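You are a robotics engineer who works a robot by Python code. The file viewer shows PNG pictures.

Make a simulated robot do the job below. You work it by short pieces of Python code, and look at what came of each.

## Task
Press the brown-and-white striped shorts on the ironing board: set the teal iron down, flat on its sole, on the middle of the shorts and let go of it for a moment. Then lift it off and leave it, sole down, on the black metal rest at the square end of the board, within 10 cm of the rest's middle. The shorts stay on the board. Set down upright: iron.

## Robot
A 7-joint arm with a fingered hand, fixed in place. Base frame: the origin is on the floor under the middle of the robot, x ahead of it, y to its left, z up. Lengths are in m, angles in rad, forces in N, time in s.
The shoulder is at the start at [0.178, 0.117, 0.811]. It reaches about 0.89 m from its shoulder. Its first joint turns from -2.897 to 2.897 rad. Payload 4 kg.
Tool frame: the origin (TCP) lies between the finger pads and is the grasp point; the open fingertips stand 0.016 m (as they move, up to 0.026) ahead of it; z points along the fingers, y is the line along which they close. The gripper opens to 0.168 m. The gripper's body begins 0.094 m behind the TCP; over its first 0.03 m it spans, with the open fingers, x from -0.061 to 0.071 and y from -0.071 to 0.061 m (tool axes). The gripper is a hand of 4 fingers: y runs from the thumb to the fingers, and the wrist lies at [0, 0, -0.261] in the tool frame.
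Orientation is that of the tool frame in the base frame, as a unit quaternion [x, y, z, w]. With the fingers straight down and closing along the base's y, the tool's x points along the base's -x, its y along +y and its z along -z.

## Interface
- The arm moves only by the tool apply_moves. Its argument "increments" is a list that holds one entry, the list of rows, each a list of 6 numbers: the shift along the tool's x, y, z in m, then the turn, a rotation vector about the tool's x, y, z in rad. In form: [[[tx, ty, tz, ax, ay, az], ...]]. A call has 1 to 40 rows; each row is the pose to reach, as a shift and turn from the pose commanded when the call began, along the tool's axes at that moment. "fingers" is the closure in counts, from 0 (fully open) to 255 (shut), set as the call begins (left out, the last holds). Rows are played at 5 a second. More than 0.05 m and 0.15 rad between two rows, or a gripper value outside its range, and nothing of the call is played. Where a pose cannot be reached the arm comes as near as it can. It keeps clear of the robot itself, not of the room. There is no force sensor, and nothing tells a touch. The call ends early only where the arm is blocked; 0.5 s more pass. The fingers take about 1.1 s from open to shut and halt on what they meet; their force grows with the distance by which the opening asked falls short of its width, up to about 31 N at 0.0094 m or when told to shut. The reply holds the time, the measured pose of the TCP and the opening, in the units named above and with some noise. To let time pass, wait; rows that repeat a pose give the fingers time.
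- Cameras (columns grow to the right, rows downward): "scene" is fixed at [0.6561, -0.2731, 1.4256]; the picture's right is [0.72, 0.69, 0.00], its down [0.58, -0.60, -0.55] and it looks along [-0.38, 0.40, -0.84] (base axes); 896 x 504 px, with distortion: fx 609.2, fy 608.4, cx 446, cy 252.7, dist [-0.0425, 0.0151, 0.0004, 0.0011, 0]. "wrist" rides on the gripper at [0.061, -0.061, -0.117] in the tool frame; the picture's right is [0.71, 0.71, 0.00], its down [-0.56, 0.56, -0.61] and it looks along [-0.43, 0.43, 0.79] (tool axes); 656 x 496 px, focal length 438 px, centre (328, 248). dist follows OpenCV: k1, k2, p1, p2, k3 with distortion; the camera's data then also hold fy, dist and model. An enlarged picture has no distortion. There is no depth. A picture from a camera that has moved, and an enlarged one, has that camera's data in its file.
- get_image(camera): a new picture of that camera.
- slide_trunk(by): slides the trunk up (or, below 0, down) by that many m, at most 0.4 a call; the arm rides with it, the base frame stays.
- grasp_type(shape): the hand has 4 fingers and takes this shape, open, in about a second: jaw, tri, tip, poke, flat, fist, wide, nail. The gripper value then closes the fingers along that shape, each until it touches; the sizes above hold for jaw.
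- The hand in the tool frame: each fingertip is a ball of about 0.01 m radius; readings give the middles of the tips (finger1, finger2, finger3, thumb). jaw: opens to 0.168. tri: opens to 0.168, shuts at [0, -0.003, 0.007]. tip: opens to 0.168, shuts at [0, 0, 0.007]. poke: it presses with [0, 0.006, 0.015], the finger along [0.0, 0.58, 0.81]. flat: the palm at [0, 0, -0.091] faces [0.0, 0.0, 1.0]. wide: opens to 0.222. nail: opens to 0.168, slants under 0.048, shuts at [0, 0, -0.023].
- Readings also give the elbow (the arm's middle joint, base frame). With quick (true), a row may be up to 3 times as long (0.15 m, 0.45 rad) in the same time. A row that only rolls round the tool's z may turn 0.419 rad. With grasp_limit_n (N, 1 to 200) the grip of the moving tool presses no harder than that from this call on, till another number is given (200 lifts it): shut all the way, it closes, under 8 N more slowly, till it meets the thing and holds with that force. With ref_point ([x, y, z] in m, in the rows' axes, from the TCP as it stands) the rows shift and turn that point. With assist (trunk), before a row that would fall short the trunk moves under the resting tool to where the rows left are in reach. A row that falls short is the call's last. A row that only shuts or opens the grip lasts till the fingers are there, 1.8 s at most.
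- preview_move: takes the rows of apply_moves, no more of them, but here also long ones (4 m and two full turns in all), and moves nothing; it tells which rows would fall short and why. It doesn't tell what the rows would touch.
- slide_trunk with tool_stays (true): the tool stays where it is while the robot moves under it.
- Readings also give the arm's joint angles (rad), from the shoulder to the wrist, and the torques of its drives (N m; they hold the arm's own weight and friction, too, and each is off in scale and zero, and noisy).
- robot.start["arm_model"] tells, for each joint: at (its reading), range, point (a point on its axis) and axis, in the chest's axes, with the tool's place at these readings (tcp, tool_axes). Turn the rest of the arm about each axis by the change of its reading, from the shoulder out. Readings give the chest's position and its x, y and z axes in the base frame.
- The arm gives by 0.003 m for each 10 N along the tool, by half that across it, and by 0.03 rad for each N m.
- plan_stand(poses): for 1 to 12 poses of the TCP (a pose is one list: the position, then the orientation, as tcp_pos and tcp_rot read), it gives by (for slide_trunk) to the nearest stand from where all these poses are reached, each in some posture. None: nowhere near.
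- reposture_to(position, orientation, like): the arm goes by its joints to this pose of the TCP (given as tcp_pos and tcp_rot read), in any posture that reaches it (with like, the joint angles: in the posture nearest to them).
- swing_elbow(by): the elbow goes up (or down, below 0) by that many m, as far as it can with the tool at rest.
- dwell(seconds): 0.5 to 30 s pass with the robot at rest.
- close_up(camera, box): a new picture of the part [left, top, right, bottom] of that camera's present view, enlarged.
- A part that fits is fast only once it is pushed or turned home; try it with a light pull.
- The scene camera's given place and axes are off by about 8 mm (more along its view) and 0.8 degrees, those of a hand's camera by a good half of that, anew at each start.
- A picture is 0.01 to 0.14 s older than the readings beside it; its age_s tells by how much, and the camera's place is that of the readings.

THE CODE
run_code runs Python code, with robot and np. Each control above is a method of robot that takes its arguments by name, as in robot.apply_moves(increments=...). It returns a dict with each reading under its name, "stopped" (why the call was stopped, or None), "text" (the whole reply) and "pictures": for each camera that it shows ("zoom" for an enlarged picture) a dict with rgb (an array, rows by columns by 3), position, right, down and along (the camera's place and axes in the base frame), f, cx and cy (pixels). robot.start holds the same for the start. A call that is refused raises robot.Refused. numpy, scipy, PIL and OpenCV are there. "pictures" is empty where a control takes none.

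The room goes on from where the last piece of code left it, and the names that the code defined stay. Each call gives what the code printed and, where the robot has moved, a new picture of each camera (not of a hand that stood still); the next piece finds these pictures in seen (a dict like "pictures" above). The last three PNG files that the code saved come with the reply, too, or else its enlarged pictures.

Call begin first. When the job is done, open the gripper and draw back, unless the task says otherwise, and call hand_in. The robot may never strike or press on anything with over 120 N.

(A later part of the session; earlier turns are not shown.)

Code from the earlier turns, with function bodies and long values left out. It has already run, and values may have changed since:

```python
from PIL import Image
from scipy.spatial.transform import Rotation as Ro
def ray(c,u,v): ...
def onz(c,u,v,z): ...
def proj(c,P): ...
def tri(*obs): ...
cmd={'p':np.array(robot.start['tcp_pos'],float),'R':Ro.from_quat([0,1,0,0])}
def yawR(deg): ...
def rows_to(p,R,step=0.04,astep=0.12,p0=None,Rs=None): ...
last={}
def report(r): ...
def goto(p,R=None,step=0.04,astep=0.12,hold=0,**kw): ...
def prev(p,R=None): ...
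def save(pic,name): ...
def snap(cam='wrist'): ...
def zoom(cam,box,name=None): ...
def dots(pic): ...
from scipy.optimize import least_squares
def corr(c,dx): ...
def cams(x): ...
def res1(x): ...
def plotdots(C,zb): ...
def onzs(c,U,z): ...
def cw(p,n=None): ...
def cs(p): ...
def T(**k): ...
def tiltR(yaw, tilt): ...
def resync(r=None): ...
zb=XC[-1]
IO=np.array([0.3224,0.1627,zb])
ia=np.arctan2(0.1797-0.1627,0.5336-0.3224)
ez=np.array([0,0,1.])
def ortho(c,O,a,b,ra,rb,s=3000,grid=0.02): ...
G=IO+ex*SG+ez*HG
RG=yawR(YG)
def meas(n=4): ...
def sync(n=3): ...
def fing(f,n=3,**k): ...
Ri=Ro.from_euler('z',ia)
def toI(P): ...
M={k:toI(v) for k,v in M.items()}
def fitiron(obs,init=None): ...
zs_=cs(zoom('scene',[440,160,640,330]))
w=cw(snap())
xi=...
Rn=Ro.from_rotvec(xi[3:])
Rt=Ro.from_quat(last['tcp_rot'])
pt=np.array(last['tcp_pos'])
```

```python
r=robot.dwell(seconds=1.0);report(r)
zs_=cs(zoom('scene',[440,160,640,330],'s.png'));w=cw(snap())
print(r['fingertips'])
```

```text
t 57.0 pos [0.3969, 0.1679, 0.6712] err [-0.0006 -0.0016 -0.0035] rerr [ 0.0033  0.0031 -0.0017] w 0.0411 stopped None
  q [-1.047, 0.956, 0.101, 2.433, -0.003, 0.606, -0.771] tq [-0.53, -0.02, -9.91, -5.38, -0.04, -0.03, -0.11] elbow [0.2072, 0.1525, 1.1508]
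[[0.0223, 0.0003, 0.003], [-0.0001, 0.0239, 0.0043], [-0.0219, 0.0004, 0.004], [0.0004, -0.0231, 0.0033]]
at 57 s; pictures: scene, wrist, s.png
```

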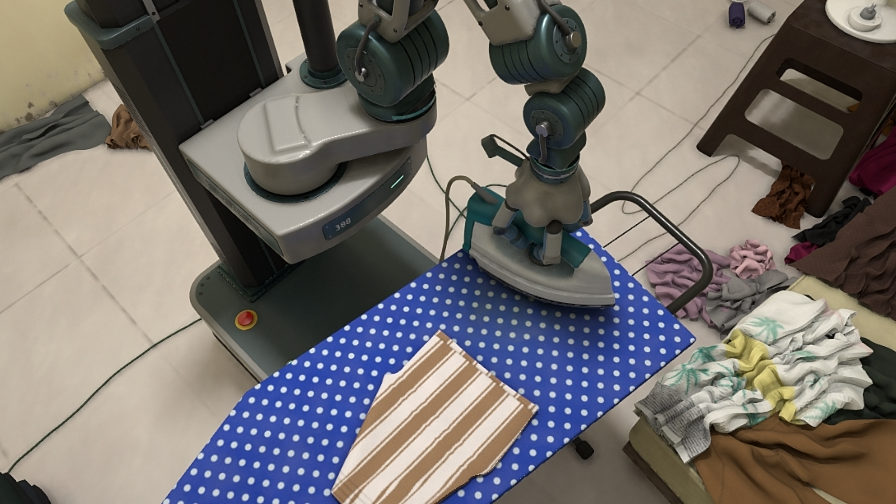

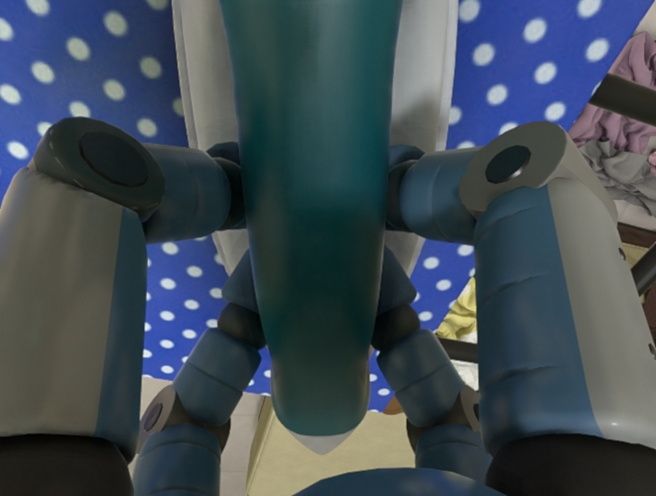

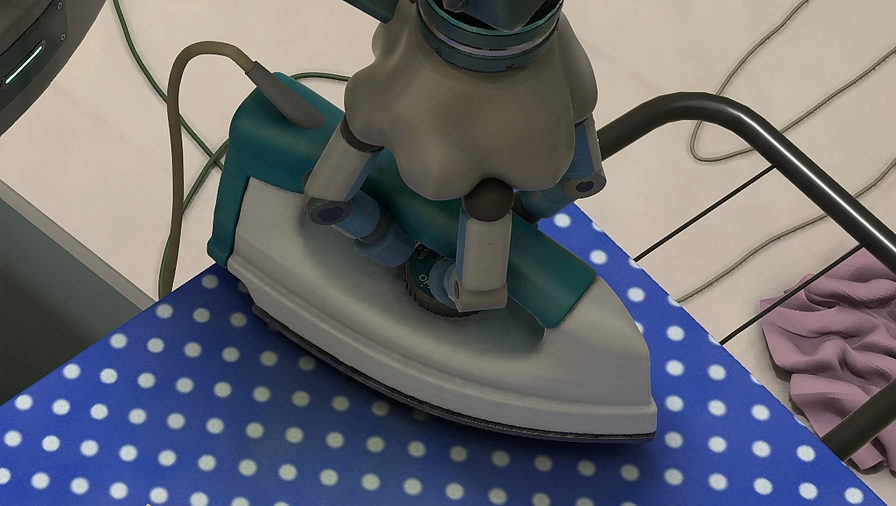

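```python
p=cmd['p'].copy();p[2]=0.6585
r=goto(p,step=0.0015,hold=3)
print(r['fingertips'])
zs_=cs(zoom('scene',[440,160,640,330],'s.png'))
```

```text
t 61.7 pos [0.3968, 0.1684, 0.6579] err [-0.0007 -0.0011 -0.0006] rerr [ 0.0014  0.0038 -0.0036] w 0.0396 stopped None
  q [-1.103, 1.03, 0.175, 2.409, -0.002, 0.56, -0.789] tq [-0.64, 0.21, -10.06, -4.81, -0.12, -0.06, -0.05] elbow [0.2156, 0.1513, 1.1449]
[[0.0212, 0.0001, 0.0031], [0.0008, 0.0183, 0.0006], [-0.0208, 0.0002, 0.0029], [-0.0006, -0.022, 0.0033]]
at 62 s; pictures: scene, wrist, s.png
```

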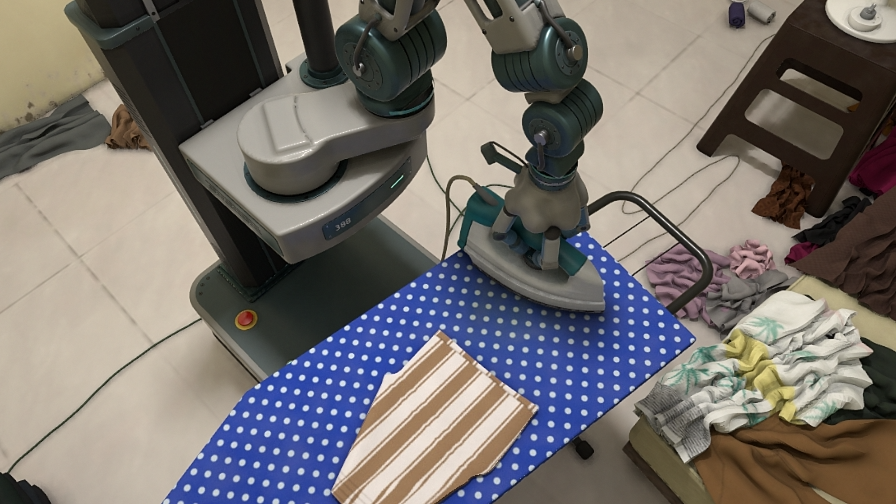

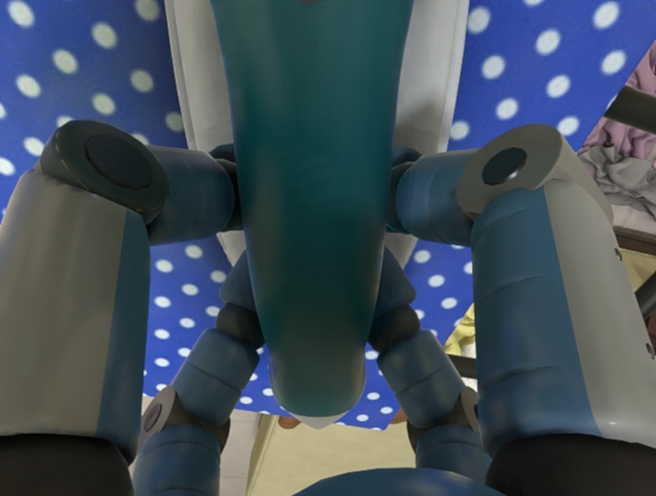

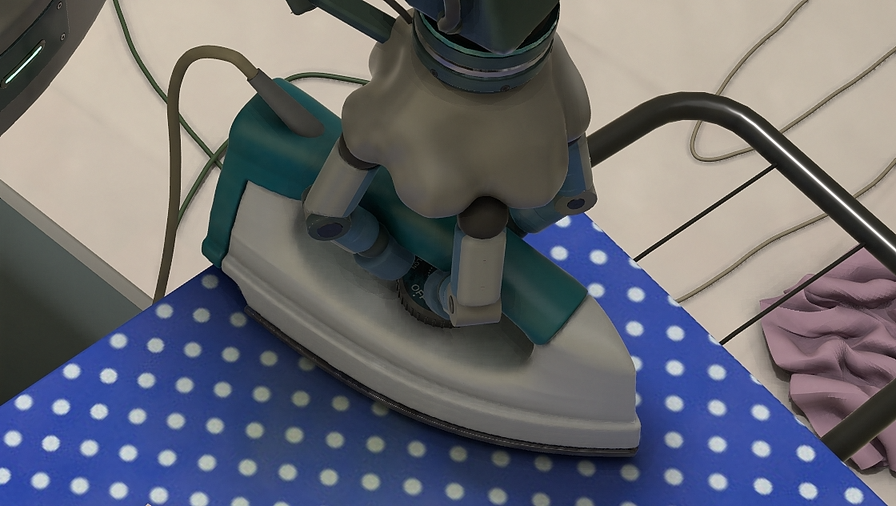

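```python
w=cw(snap())
xi=fitiron([(zs_,'tip',(638,454)),(zs_,'rearR',(246,308)),(zs_,'tealR',(246,181)),(zs_,'cordend',(252,73)),(zs_,'cordbase',(322,131)),(w,'nose',(319,429)),(w,'cordbase',(309,3))])
p=cmd['p'].copy();p[2]=0.657
r=goto(p,step=0.0015,hold=1)
for f in (185,170,155,130): r=fing(f,n=3)
r=goto(G+[0.0003,0.0008,0],step=0.006)
r=fing(100)
zs_=cs(zoom('scene',[440,160,640,330],'s.png'))
```

```text
res [ 1.9 -3.5 -1.6  2.9  0.1 -1.4  0.1  0.2 -1.3 -0.3 -3.5 -1.8  0.8  0.8] origin [0.3176 0.1583 0.5817] yaw,pitch(+ nose down),roll [ 4.5874 -3.4222 -1.1129]
t 62.7 pos [0.396, 0.1676, 0.6574] err [-0.0015 -0.0019  0.0004] rerr [-0.0005  0.0044 -0.0017] w 0.0405 stopped None
  q [-1.101, 1.028, 0.18, 2.409, -0.003, 0.559, -0.789] tq [-0.94, -0.05, -9.86, -4.22, -0.03, 0.08, -0.09] elbow [0.2156, 0.1563, 1.1412]
185 w 0.0469 [[0.0221, 0.0, 0.0022], [-0.0002, 0.0229, 0.0009], [-0.0239, 0.0005, 0.003], [-0.0006, -0.0243, 0.0019]] [0.3959, 0.1677, 0.6576] [-0.08, -0.02, -9.29, -4.61, -0.09, -0.08, -0.09] None
170 w 0.0562 [[0.0361, -0.0004, 0.0065], [0.0003, 0.0368, 0.007], [-0.0361, -0.0002, 0.0079], [0.0, -0.0377, 0.0058]] [0.3958, 0.1678, 0.6571] [0.05, -0.31, -8.15, -3.57, -0.02, -0.18, -0.07] None
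155 w 0.0666 [[0.0425, 0.0002, 0.0064], [-0.0004, 0.0418, 0.0075], [-0.0427, 0.0002, 0.007], [0.0006, -0.0429, 0.006]] [0.3959, 0.1678, 0.6572] [-0.23, -0.11, -8.31, -3.78, -0.01, -0.08, -0.09] None
130 w 0.0819 [[0.0499, 0.0, 0.0062], [-0.0003, 0.0506, 0.0065], [-0.0514, 0.0002, 0.0066], [-0.0001, -0.05, 0.005]] [0.3959, 0.1678, 0.6572] [-0.31, -0.1, -8.38, -3.76, -0.02, -0.07, -0.08] None
t 68.9 pos [0.3971, 0.1666, 0.6737] err [-0.0004 -0.0029 -0.001 ] rerr [-0.0012  0.0026 -0.0017] w 0.0819 stopped None
  q [-1.1, 1.03, 0.119, 2.402, -0.003, 0.621, -0.792] tq [0.33, 0.04, -7.47, -4.37, 0.0, -0.03, -0.15] elbow [0.2005, 0.1506, 1.1476]
100 w 0.1012 [[0.0601, 0.0, 0.0067], [-0.0008, 0.0611, 0.0069], [-0.0602, 0.0003, 0.0075], [0.0003, -0.0596, 0.0065]] [0.3958, 0.1675, 0.6746] [-0.41, -0.16, -8.05, -4.26, -0.02, -0.02, -0.09] None
at 70 s; pictures: scene, wrist, s.png
```

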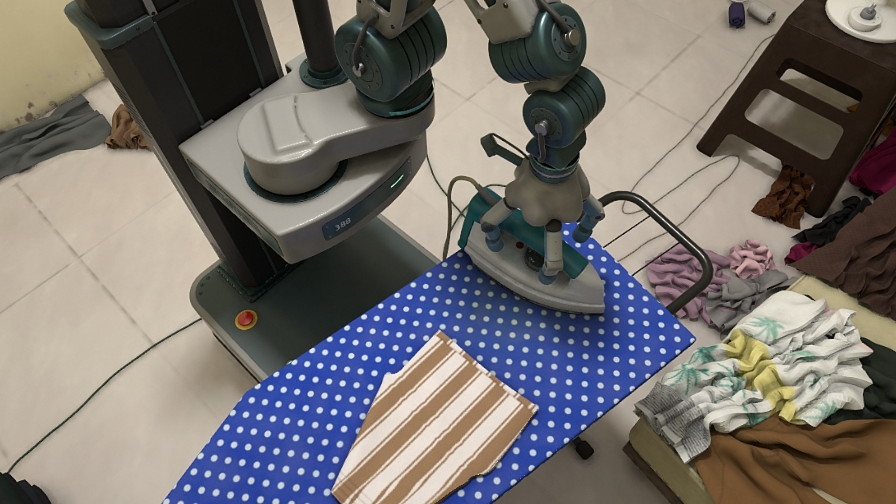

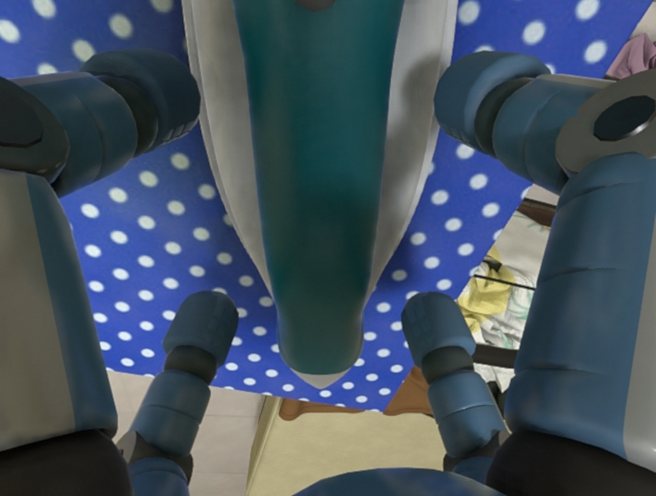

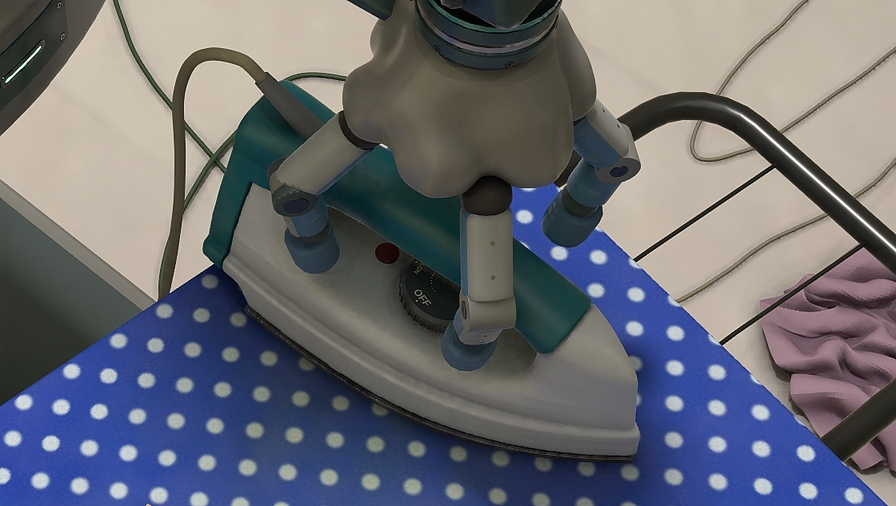

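```python
w=cw(snap())
def fitflat(obs,z,init):
    def f(x): return np.concatenate([proj(c,np.r_[x[:2],z]+Ro.from_euler('z',x[2]).apply(M[k]))[0]-0.5-np.array(uv) for c,k,uv in obs])
    s=least_squares(f,init);print('res',np.round(s.fun,1),s.x[:2],np.degrees(s.x[2]));return s.x
obs=[(zs_,'tip',(637,457)),(zs_,'rearR',(246,308)),(zs_,'tealR',(253,184)),(zs_,'cordend',(266,78)),(zs_,'lamp',(386,253)),(w,'nose',(321,390)),(w,'cordbase',(316,10))]
fitiron(obs)
xf=fitflat(obs,zb,[0.32,0.16,ia])
def grip_pose(xf,z,s=0.068,h=0.094):
    return np.r_[xf[:2],z]+Ro.from_euler('z',xf[2]).apply([s,0,h]), yawR(np.degrees(xf[2])-45)
G2,RG2=grip_pose(xf,zb);print(G2)
sync();r=goto(G2,RG2,step=0.005,hold=1)
```

```text
res [ 1.  -0.5 -0.2  2.7 -2.1 -1.9 -6.2 -0.4  1.  -0.3 -1.9 -2.   2.1  2.2] origin [0.3171 0.1599 0.5802] yaw,pitch(+ nose down),roll [ 4.6058 -1.3463 -0.5743]
res [-2.2 -1.2 -1.7  0.1 -2.2 -2.7 -5.   0.2  0.1 -1.3  0.3 -9.2  1.1  5.7] [0.3149 0.1606] 4.88350891698789
[0.3827 0.1664 0.6747]
t 72.0 pos [0.3832, 0.1666, 0.6734] err [ 0.0005  0.0002 -0.0013] rerr [0.0051 0.0024 0.0023] w 0.1012 stopped None
  q [-1.185, 1.141, 0.115, 2.405, -0.005, 0.621, -0.826] tq [-0.16, -0.6, -7.62, -4.41, 0.05, 0.01, -0.06] elbow [0.1868, 0.1555, 1.145]
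at 72 s; pictures: scene, wrist
```

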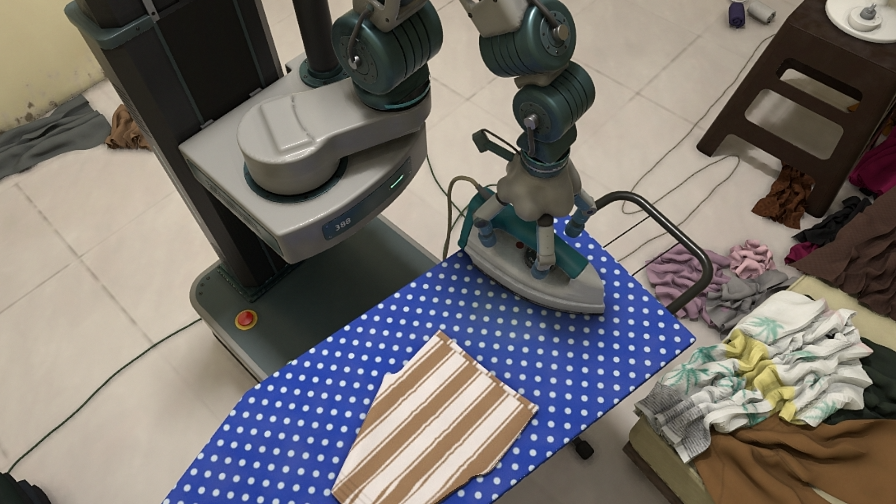

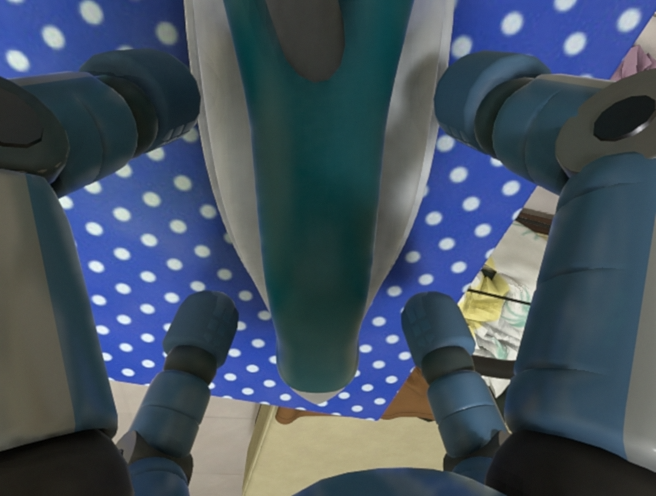

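```python
r=goto(cmd['p']+[0,0,0.003],step=0.003,hold=1)
r=fing(160,grasp_limit_n=14)
r=fing(175)
r=fing(195)
for i in range(3):
    r=robot.dwell(seconds=1.0);print(r['width'],r['fingertips'],r['tcp_pos'],r['joint torques'])
zs_=cs(zoom('scene',[440,160,640,330],'s.png'))
```

```text
t 72.5 pos [0.384, 0.166, 0.6768] err [ 0.0013 -0.0004 -0.0009] rerr [0.0051 0.0024 0.0023] w 0.1012 stopped None
  q [-1.185, 1.14, 0.105, 2.403, -0.003, 0.635, -0.824] tq [-0.03, -0.12, -7.55, -4.39, 0.0, -0.05, -0.12] elbow [0.1846, 0.1571, 1.15]
160 w 0.0628 [[0.0419, 0.001, 0.0069], [0.0003, 0.0404, 0.0071], [-0.0409, 0.0005, 0.0066], [0.0007, -0.041, 0.0076]] [0.3841, 0.166, 0.6765] [-0.05, -0.02, -7.68, -4.24, -0.02, -0.07, -0.11] None
175 w 0.0566 [[0.0331, -0.0008, 0.0049], [0.0002, 0.0333, 0.0046], [-0.0335, 0.0006, 0.0047], [0.0005, -0.0345, 0.0047]] [0.3842, 0.168, 0.6778] [-0.48, -0.31, -7.65, -4.23, -0.05, 0.32, -0.18] None
195 w 0.0566 [[0.0331, -0.0008, 0.0049], [0.0002, 0.0333, 0.0046], [-0.0335, 0.0006, 0.0047], [0.0005, -0.0345, 0.0047]] [0.3841, 0.168, 0.6778] [-0.63, -0.27, -8.12, -3.86, -0.12, 0.29, -0.17] None
0.0566 [[0.0331, -0.0008, 0.0049], [0.0002, 0.0333, 0.0046], [-0.0335, 0.0006, 0.0047], [0.0005, -0.0345, 0.0047]] [0.3841, 0.168, 0.6778] [-0.5, -0.16, -7.87, -3.8, -0.14, 0.3, -0.17]
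0.0565 [[0.0331, -0.0008, 0.0049], [0.0002, 0.0333, 0.0046], [-0.0335, 0.0006, 0.0047], [0.0005, -0.0345, 0.0047]] [0.3841, 0.168, 0.6778] [-0.62, -0.21, -7.94, -3.69, -0.15, 0.28, -0.16]
0.0565 [[0.0331, -0.0008, 0.0049], [0.0002, 0.0333, 0.0046], [-0.0335, 0.0006, 0.0047], [0.0005, -0.0345, 0.0047]] [0.3841, 0.168, 0.6778] [-0.72, -0.21, -7.92, -3.72, -0.13, 0.29, -0.18]
at 80 s; pictures: scene, wrist, s.png
```

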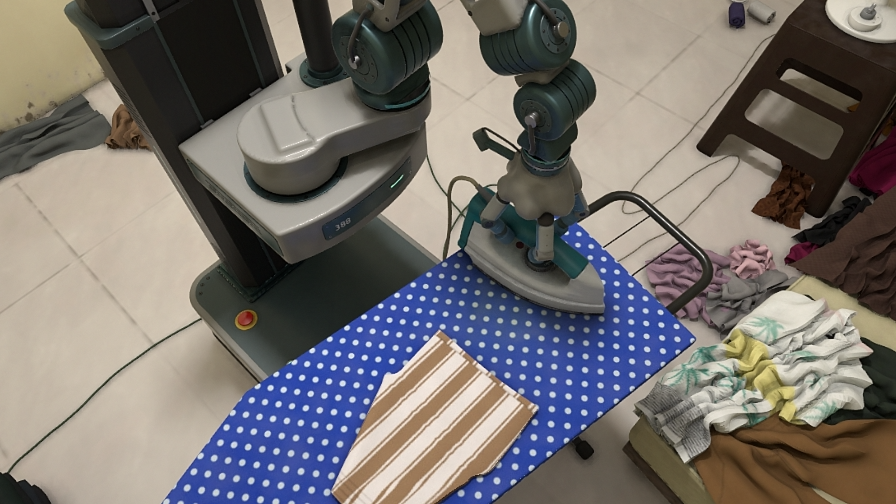

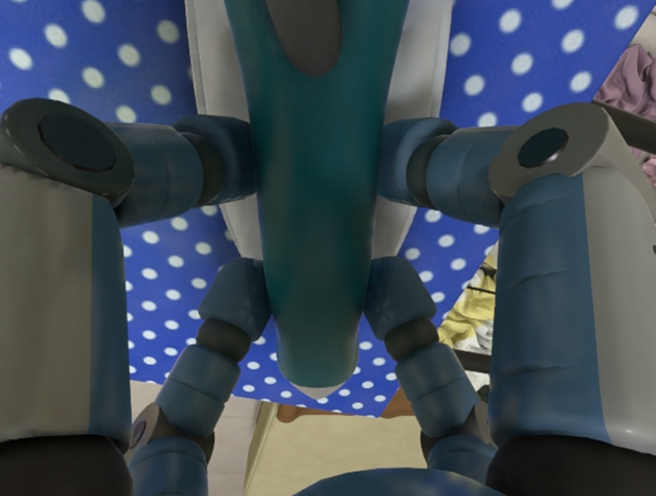

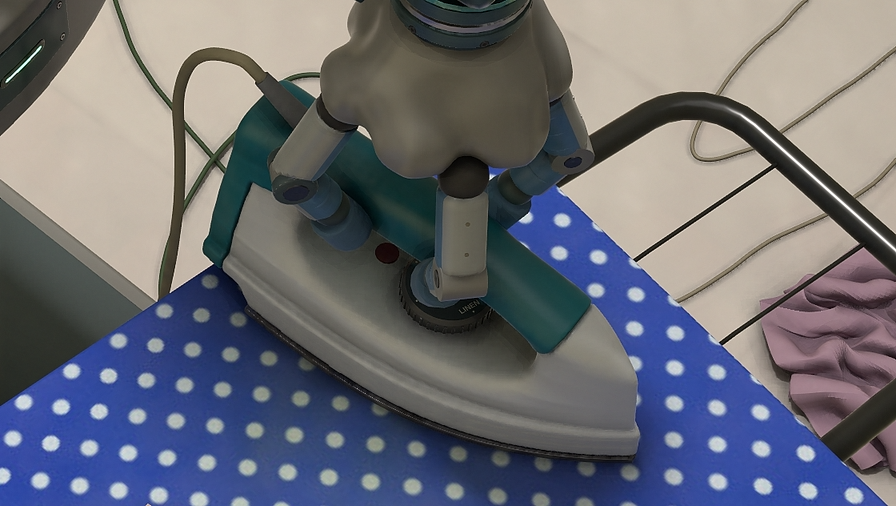

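```python
Wg=snap()
r=fing(195,grasp_limit_n=20)
Pg=cmd['p'].copy();Rg=cmd['R']
r=goto(Pg+[0,0,0.012],step=0.002,hold=1)
ims=[]
for i in range(4):
    ims.append(zoom('wrist',[240,320,400,440])['rgb'][::2,::2])
    r=robot.dwell(seconds=1.5);print(r['width'],r['fingertips'],r['tcp_pos'],r['joint torques'])
Image.fromarray(np.hstack(ims)).save('seq.png')
zs_=cs(zoom('scene',[440,160,640,330],'s.png'))
```

```text
195 w 0.0569 [[0.0331, -0.0008, 0.0049], [0.0008, 0.0322, 0.0043], [-0.0335, 0.0006, 0.0047], [-0.0004, -0.0338, 0.003]] [0.3842, 0.168, 0.6776] [-0.75, -0.29, -8.06, -3.97, -0.17, 0.3, -0.18] None
t 82.5 pos [0.3838, 0.1662, 0.6886] err [ 0.0011 -0.0002 -0.0011] rerr [0.0032 0.0031 0.0023] w 0.0569 stopped None
  q [-1.183, 1.14, 0.065, 2.396, -0.003, 0.679, -0.826] tq [-0.17, 0.03, -9.32, -5.88, 0.0, -0.02, -0.09] elbow [0.173, 0.1577, 1.1502]
0.0572 [[0.0331, -0.0008, 0.0049], [0.0007, 0.0325, 0.0044], [-0.0335, 0.0006, 0.0047], [-0.0004, -0.0338, 0.003]] [0.3838, 0.1662, 0.6885] [-0.16, -0.02, -9.72, -5.98, -0.02, 0.0, -0.12]
0.0566 [[0.0317, 0.0009, 0.0042], [0.0007, 0.0327, 0.0031], [-0.0335, 0.0006, 0.0047], [0.0007, -0.0342, 0.0042]] [0.3838, 0.1662, 0.6885] [-0.13, -0.09, -9.61, -5.95, 0.0, -0.01, -0.1]
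0.0566 [[0.0317, 0.0009, 0.0042], [0.0007, 0.0327, 0.0031], [-0.0335, 0.0006, 0.0047], [0.0007, -0.0342, 0.0042]] [0.3838, 0.1663, 0.6885] [-0.2, -0.04, -9.84, -5.77, 0.01, -0.01, -0.1]
0.0566 [[0.0317, 0.0009, 0.0042], [0.0007, 0.0327, 0.0031], [-0.0335, 0.0006, 0.0047], [0.0007, -0.0342, 0.0042]] [0.3838, 0.1663, 0.6885] [-0.2, -0.04, -9.62, -5.99, 0.0, 0.0, -0.1]
at 89 s; pictures: scene, wrist, seq.png, s.png
```

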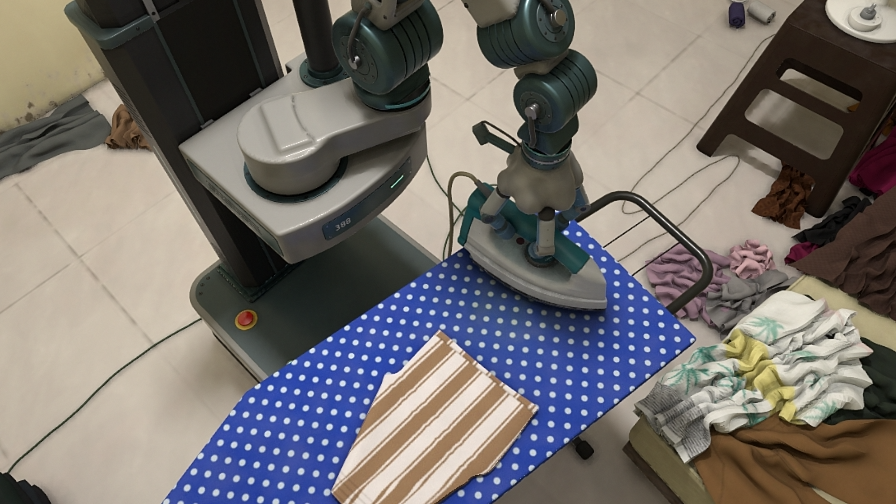

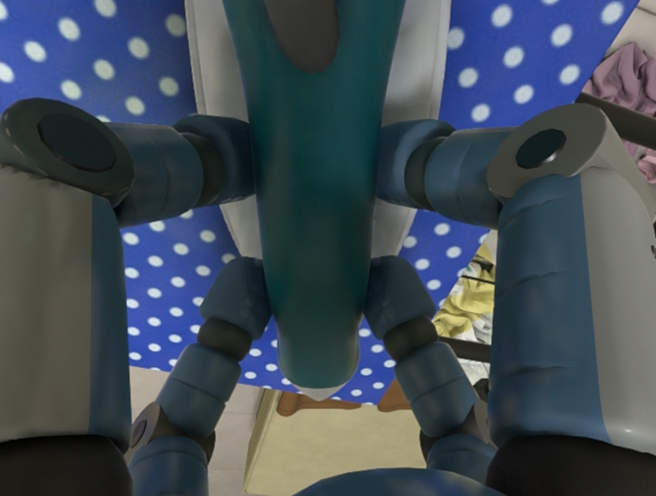

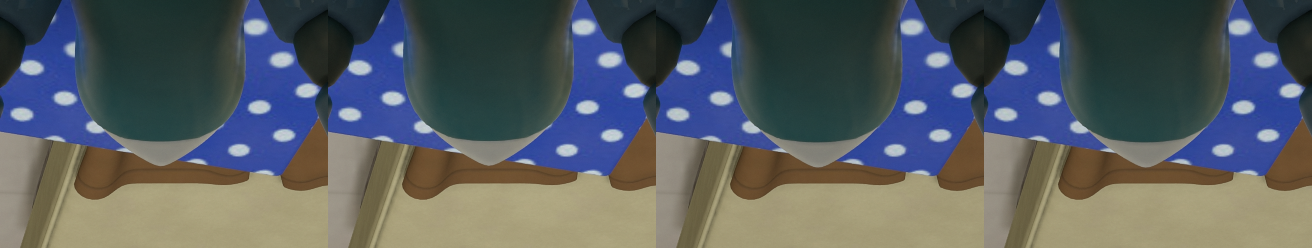

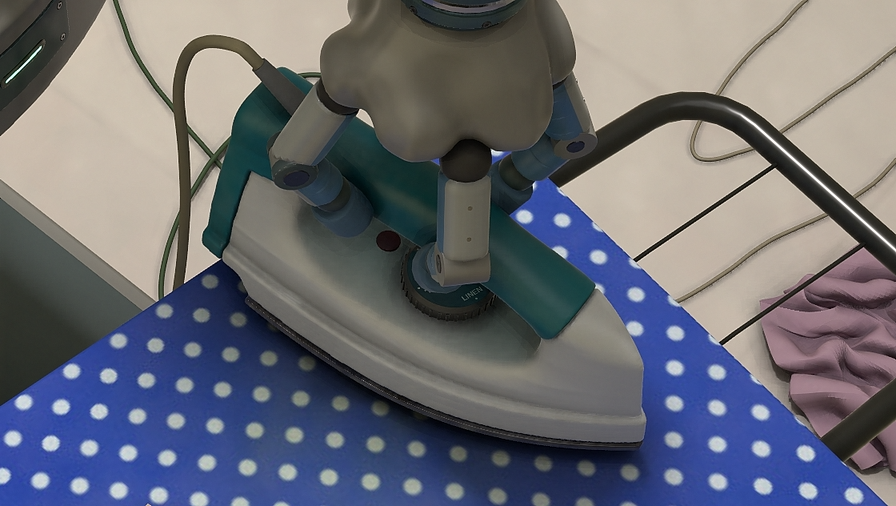

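```python
r=goto(Pg+[0,0,0.055],step=0.006)
prev([0.455,-0.12,0.732],yawR(-132))
r=goto([0.46,0.07,0.732],yawR(-85),step=0.008,astep=0.05,hold=1)
print(r['fingertips'])
```

```text
t 90.6 pos [0.3831, 0.1666, 0.7329] err [0.0004 0.0002 0.0002] rerr [0.0032 0.0031 0.0023] w 0.0566 stopped None
  q [-1.18, 1.136, -0.056, 2.346, -0.005, 0.852, -0.824] tq [-0.11, -0.44, -8.56, -6.89, -0.01, 0.06, -0.08] elbow [0.1443, 0.1543, 1.1539]
every row is in reach
fingertips at the last pose, as now bent (base frame): [[0.477, -0.096, 0.726], [0.479, -0.141, 0.727], [0.433, -0.145, 0.726], [0.43, -0.097, 0.726]]
t 94.5 pos [0.4606, 0.0691, 0.7322] err [ 0.0006 -0.0009  0.0002] rerr [ 0.0014  0.0015 -0.0038] w 0.056 stopped None
  q [-0.96, 1.171, 0.124, 2.135, -0.002, 0.885, -0.295] tq [-0.71, 0.05, -12.04, -6.91, 0.0, -0.09, -0.12] elbow [0.2249, 0.123, 1.1475]
[[0.0317, 0.0009, 0.0042], [0.0007, 0.0327, 0.0031], [-0.0335, 0.0006, 0.0047], [0.0007, -0.0342, 0.0042]]
at 95 s; pictures: scene, wrist
```

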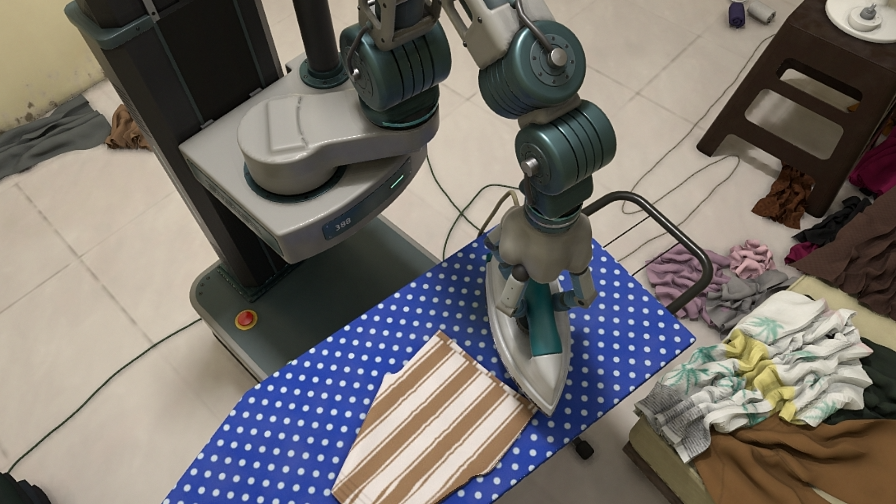

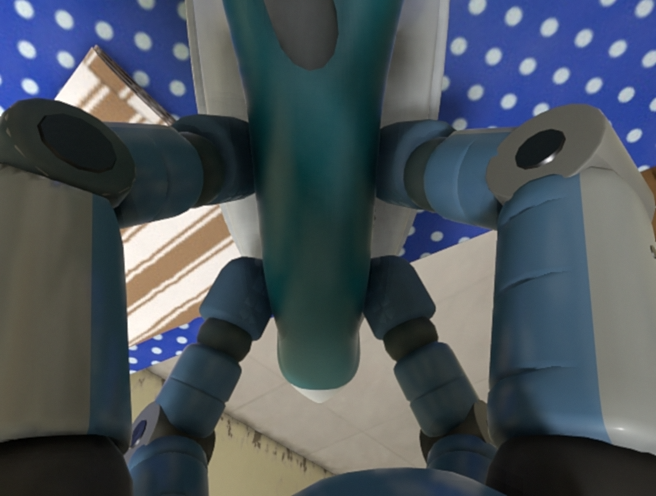

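```python
r=goto([0.456,-0.120,0.732],yawR(-132),step=0.008,astep=0.05,hold=1)
print(r['fingertips'])
zs_=cs(zoom('scene',[300,280,600,504],'s.png'))
```

```text
t 100.0 pos [0.4574, -0.1202, 0.7325] err [ 0.0014 -0.0002  0.0005] rerr [-0.0008  0.0018  0.0009] w 0.0561 stopped None
  q [-0.689, 1.388, 0.255, 1.962, 0.002, 0.925, 0.031] tq [-0.58, -0.1, -14.43, -7.04, 0.05, -0.24, -0.06] elbow [0.2627, 0.0427, 1.1339]
[[0.0317, 0.0009, 0.0042], [0.0007, 0.0327, 0.0031], [-0.0335, 0.0006, 0.0047], [0.0007, -0.0342, 0.0042]]
at 100 s; pictures: scene, wrist, s.png
```

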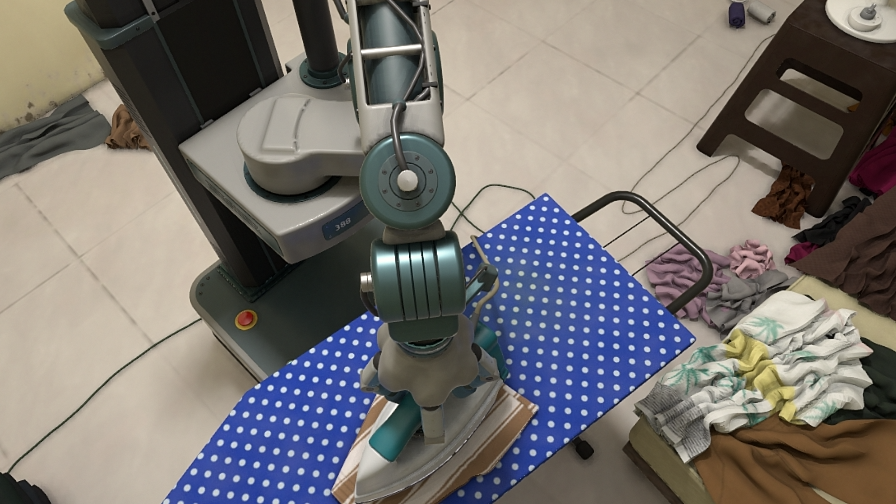

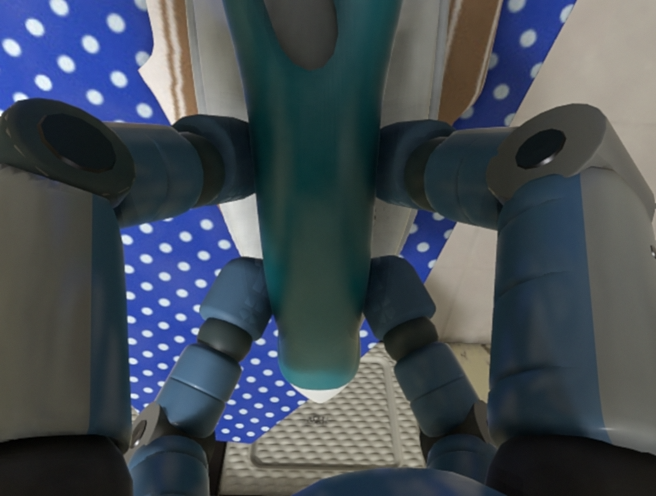

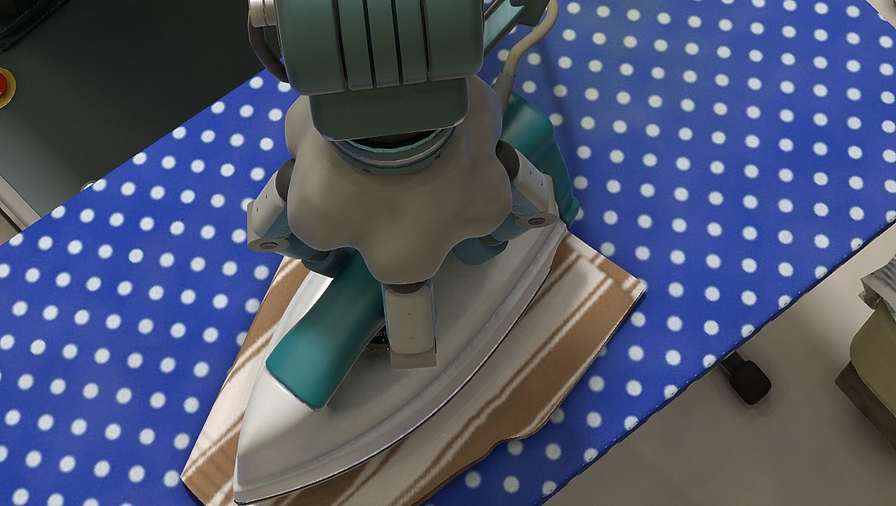

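```python
r=goto([0.4555,-0.120,0.694],step=0.005,hold=1)
def stepdown(zs,n=2):
    for z in zs:
        p=cmd['p'].copy();p[2]=z
        rows=rows_to(p,cmd['R'],0.002);r=robot.apply_moves(increments=[rows+[rows[-1]]]);cmd['p']=p
        pm,Rm,tq,r=meas(n);last.clear();last.update(r)
        print(z,pm,np.round(tq,2),r['width'],r['stopped'])
stepdown([0.691,0.689,0.687,0.685])
zs_=cs(zoom('scene',[300,280,600,504],'s.png'))
```

```text
t 102.3 pos [0.4566, -0.1183, 0.6926] err [ 0.0011  0.0017 -0.0014] rerr [ 0.0018  0.0008 -0.0017] w 0.0561 stopped None
  q [-0.688, 1.386, 0.335, 2.004, 0.0, 0.805, 0.035] tq [-0.55, -0.16, -14.51, -6.63, -0.09, -0.07, -0.11] elbow [0.2811, 0.0282, 1.1282]
0.691 [ 0.4568 -0.1187  0.6886] [ -0.3   -0.14 -14.36  -6.6   -0.04  -0.06  -0.08] 0.0561 None
0.689 [ 0.4561 -0.1198  0.6887] [ -0.29  -0.08 -14.43  -6.56  -0.04  -0.07  -0.1 ] 0.0565 None
0.687 [ 0.4567 -0.1205  0.6862] [ -0.24  -0.04 -14.49  -6.55  -0.07  -0.06  -0.11] 0.0565 None
0.685 [ 0.4555 -0.1202  0.6842] [ -0.22  -0.09 -14.28  -6.4   -0.04  -0.08  -0.1 ] 0.0561 None
at 112 s; pictures: scene, wrist, s.png
```

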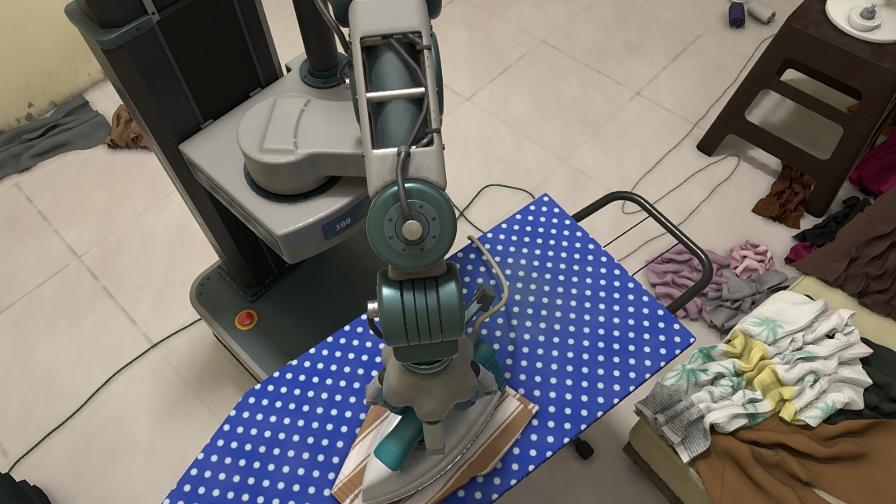

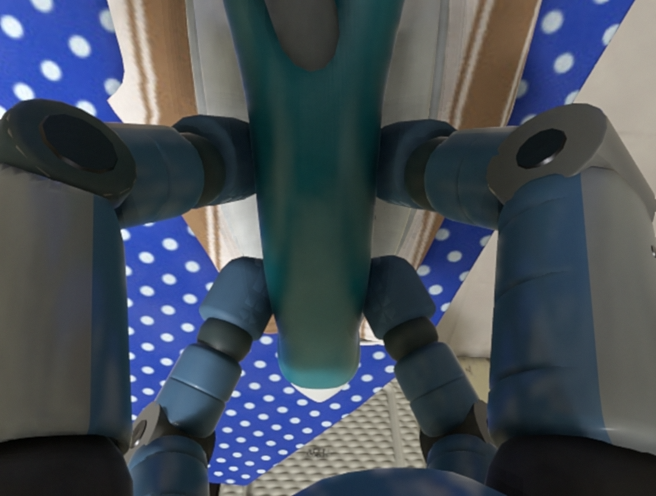

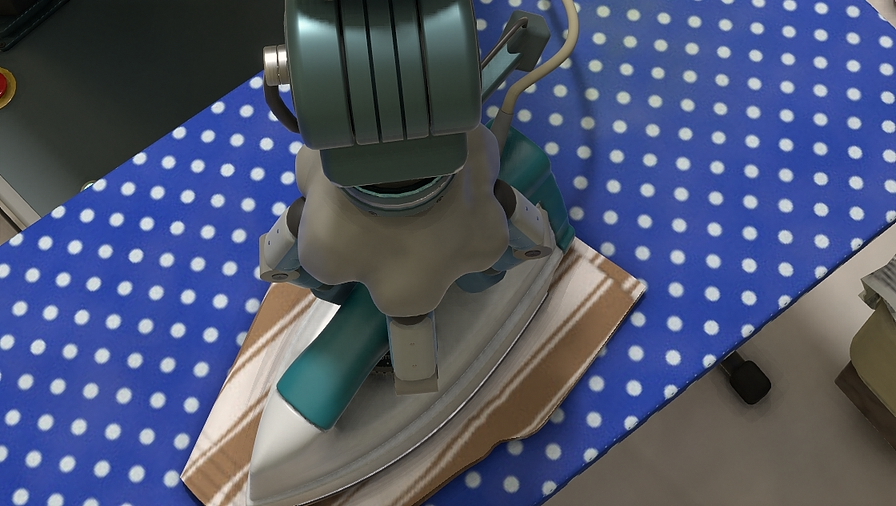

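```python
for z in (0.683,0.681,0.679,0.677):
    stepdown([z])
    if last['joint torques'][2]>-12.2: break
zs_=cs(zoom('scene',[300,280,600,504],'s.png'))
```

```text
0.683 [ 0.4562 -0.1194  0.682 ] [ -0.4   -0.27 -13.28  -5.54  -0.12   0.06  -0.1 ] 0.0559 None
0.681 [ 0.4577 -0.1179  0.6813] [ -0.65  -0.3  -12.18  -4.97  -0.18   0.1   -0.09] 0.0561 None
at 116 s; pictures: scene, wrist, s.png
```

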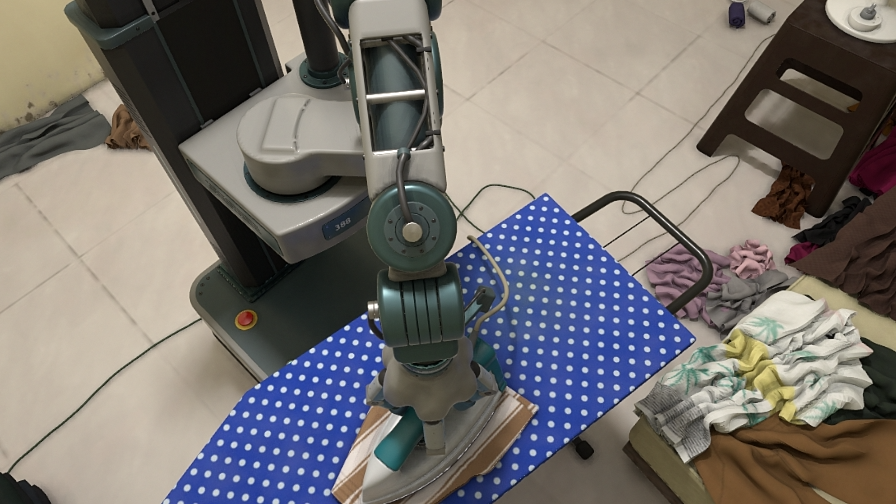

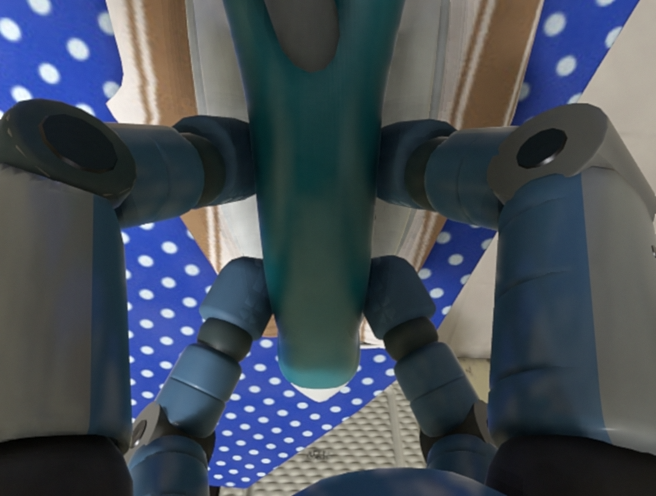

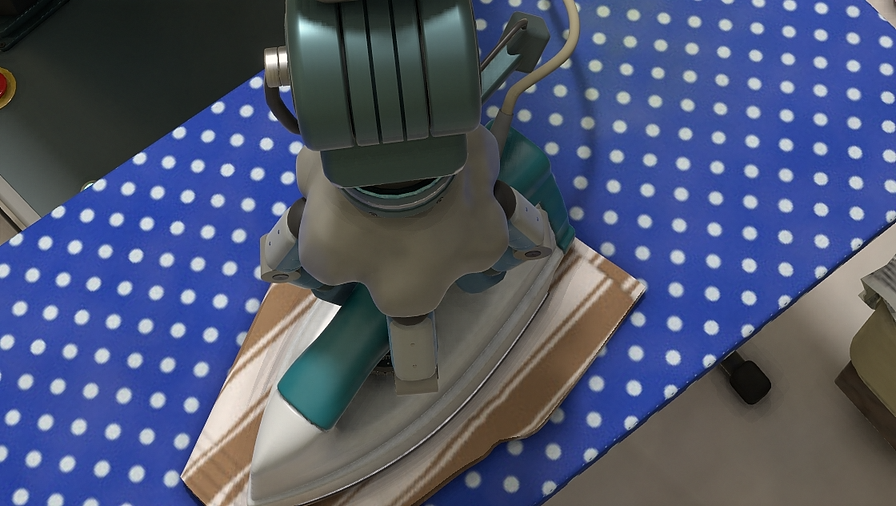

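```python
Pp=cmd['p'].copy();Rp=cmd['R']
r=fing(150,n=2)
r=fing(80,n=2)
Wrel=snap()
r=goto(Pp+[0,0,0.06],step=0.015)
r=robot.dwell(seconds=1.0);report(r)
w=cw(snap());zs_=cs(zoom('scene',[300,280,600,504],'s.png'));save(Wrel,'wrel.png')
```

```text
150 w 0.0705 [[0.0436, -0.0007, 0.0056], [0.0002, 0.044, 0.0066], [-0.0442, -0.0002, 0.0064], [-0.0003, -0.0443, 0.0062]] [0.4567, -0.1194, 0.6798] [-0.17, -0.05, -11.87, -4.86, -0.06, -0.07, -0.1] None
80 w 0.1146 [[0.0666, -0.0005, 0.0065], [0.0005, 0.0676, 0.0056], [-0.0665, 0.0006, 0.0075], [-0.0003, -0.0668, 0.0057]] [0.4567, -0.1195, 0.6799] [-0.36, -0.09, -11.68, -4.82, -0.04, -0.09, -0.1] None
t 119.8 pos [0.456, -0.1193, 0.739] err [ 0.0005  0.0007 -0.002 ] rerr [0.001  0.0026 0.0028] w 0.1146 stopped None
  q [-0.668, 1.367, 0.225, 1.972, -0.002, 0.948, 0.035] tq [0.17, -0.5, -10.5, -5.73, 0.0, -0.02, -0.08] elbow [0.2631, 0.0443, 1.1377]
t 120.8 pos [0.4559, -0.1195, 0.7389] err [ 0.0004  0.0005 -0.0021] rerr [0.001  0.0026 0.0001] w 0.1146 stopped None
  q [-0.668, 1.367, 0.225, 1.972, -0.002, 0.946, 0.035] tq [-0.23, -0.09, -10.63, -5.3, -0.05, -0.09, -0.1] elbow [0.2631, 0.0443, 1.1377]
at 121 s; pictures: scene, wrist, s.png, wrel.png
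```

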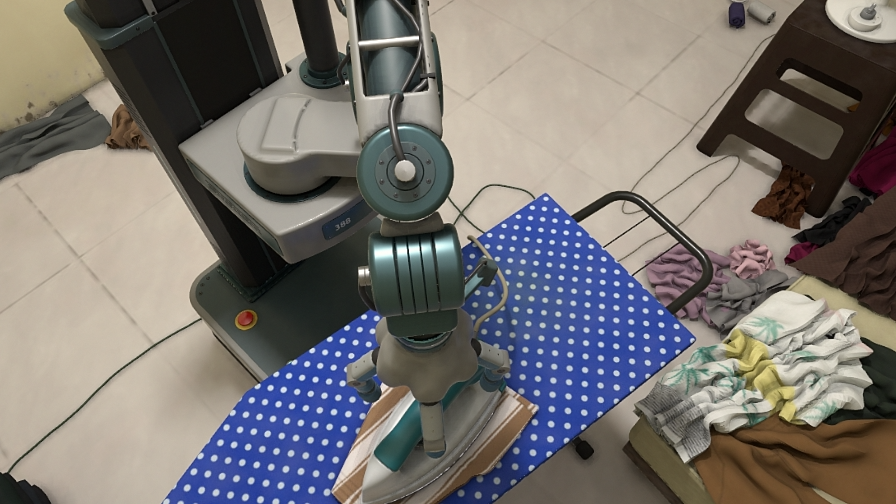

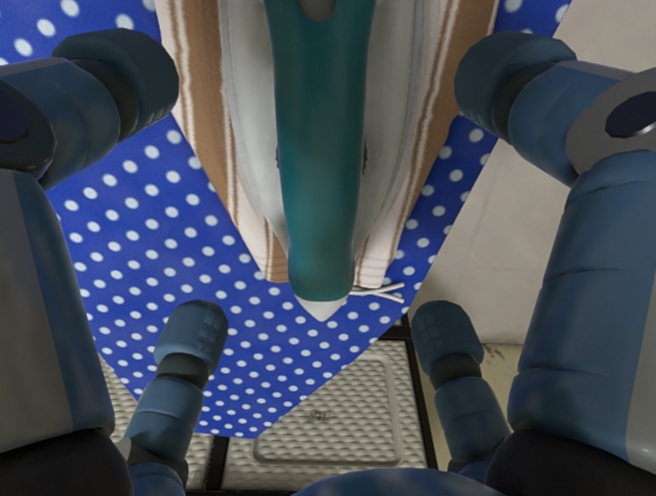

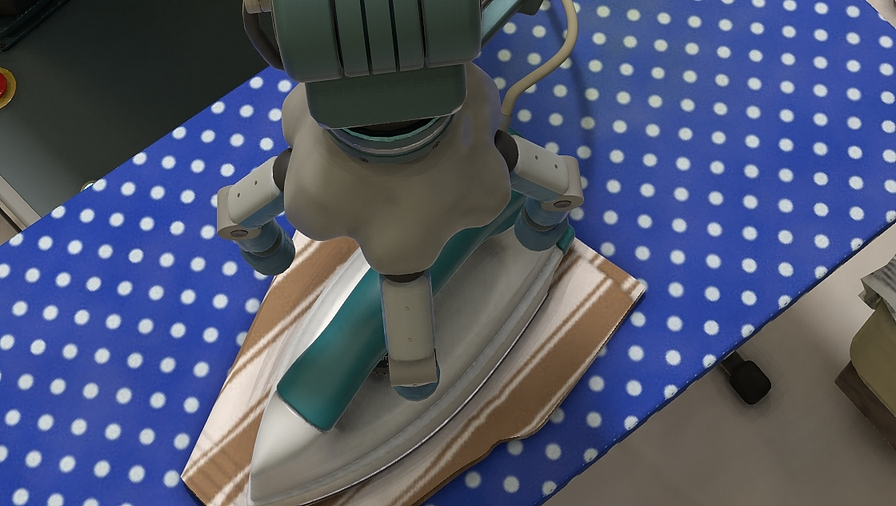

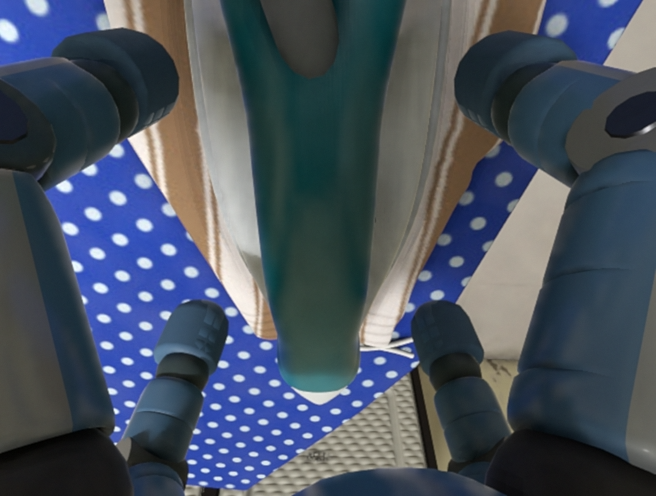

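```python
r=goto(Pp+[0.0003,0,0.002],step=0.012,hold=1)
r=fing(160,n=2,grasp_limit_n=14)
r=fing(175,n=2)
r=fing(195,n=2)
r=fing(195,n=2,grasp_limit_n=20)
Wg2=snap();save(Wg2,'wg2.png')
r=goto(cmd['p']+[0,0,0.014],step=0.002,hold=1)
r=robot.dwell(seconds=1.0);report(r);print(r['fingertips'])
zs_=cs(zoom('scene',[300,280,600,504],'s.png'))
```

```text
t 122.1 pos [0.456, -0.1189, 0.6816] err [ 0.0002  0.0011 -0.0014] rerr [0.001  0.0026 0.0001] w 0.1146 stopped None
  q [-0.665, 1.361, 0.349, 2.03, 0.0, 0.766, 0.037] tq [-0.78, 0.43, -11.52, -4.44, -0.08, -0.15, -0.11] elbow [0.2875, 0.0212, 1.1243]
160 w 0.0623 [[0.0396, -0.0001, 0.0059], [0.0002, 0.0404, 0.006], [-0.0388, 0.0005, 0.0065], [-0.0001, -0.0401, 0.007]] [0.4561, -0.1189, 0.6819] [-0.28, -0.01, -11.25, -4.77, -0.07, -0.09, -0.12] None
175 w 0.0538 [[0.034, 0.0, 0.0059], [-0.0009, 0.034, 0.0049], [-0.0337, -0.0007, 0.0058], [-0.0005, -0.0339, 0.006]] [0.4559, -0.119, 0.6816] [-0.88, -0.39, -11.85, -4.96, -0.09, -0.11, -0.13] None
195 w 0.0522 [[0.0328, 0.0005, 0.0059], [0.0003, 0.0328, 0.0059], [-0.0337, -0.0007, 0.0058], [-0.0005, -0.0339, 0.006]] [0.456, -0.119, 0.6817] [-0.71, -0.3, -11.73, -4.77, -0.14, -0.12, -0.12] None
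195 w 0.0528 [[0.0328, 0.0005, 0.0059], [0.0001, 0.0329, 0.0047], [-0.0333, 0.0, 0.0062], [-0.0003, -0.0332, 0.0054]] [0.4561, -0.1191, 0.6814] [-1.0, -0.19, -12.06, -4.95, -0.16, -0.04, -0.11] None
t 127.7 pos [0.4574, -0.1188, 0.6965] err [ 0.0016  0.0012 -0.0005] rerr [0.001  0.0026 0.0028] w 0.0528 stopped None
  q [-0.663, 1.358, 0.312, 2.023, 0.0, 0.806, 0.035] tq [0.03, -0.29, -14.29, -6.95, 0.05, -0.11, -0.04] elbow [0.2776, 0.0271, 1.1309]
t 128.7 pos [0.4575, -0.1188, 0.6963] err [ 0.0017  0.0012 -0.0007] rerr [0.001  0.0026 0.0009] w 0.0528 stopped None
  q [-0.663, 1.358, 0.314, 2.025, 0.002, 0.805, 0.035] tq [-0.3, 0.12, -14.28, -6.79, -0.05, -0.14, -0.07] elbow [0.2776, 0.0271, 1.1309]
[[0.0328, 0.0005, 0.0059], [0.0001, 0.0329, 0.0047], [-0.0333, 0.0, 0.0062], [-0.0003, -0.0332, 0.0054]]
at 129 s; pictures: scene, wrist, wg2.png, s.png
```

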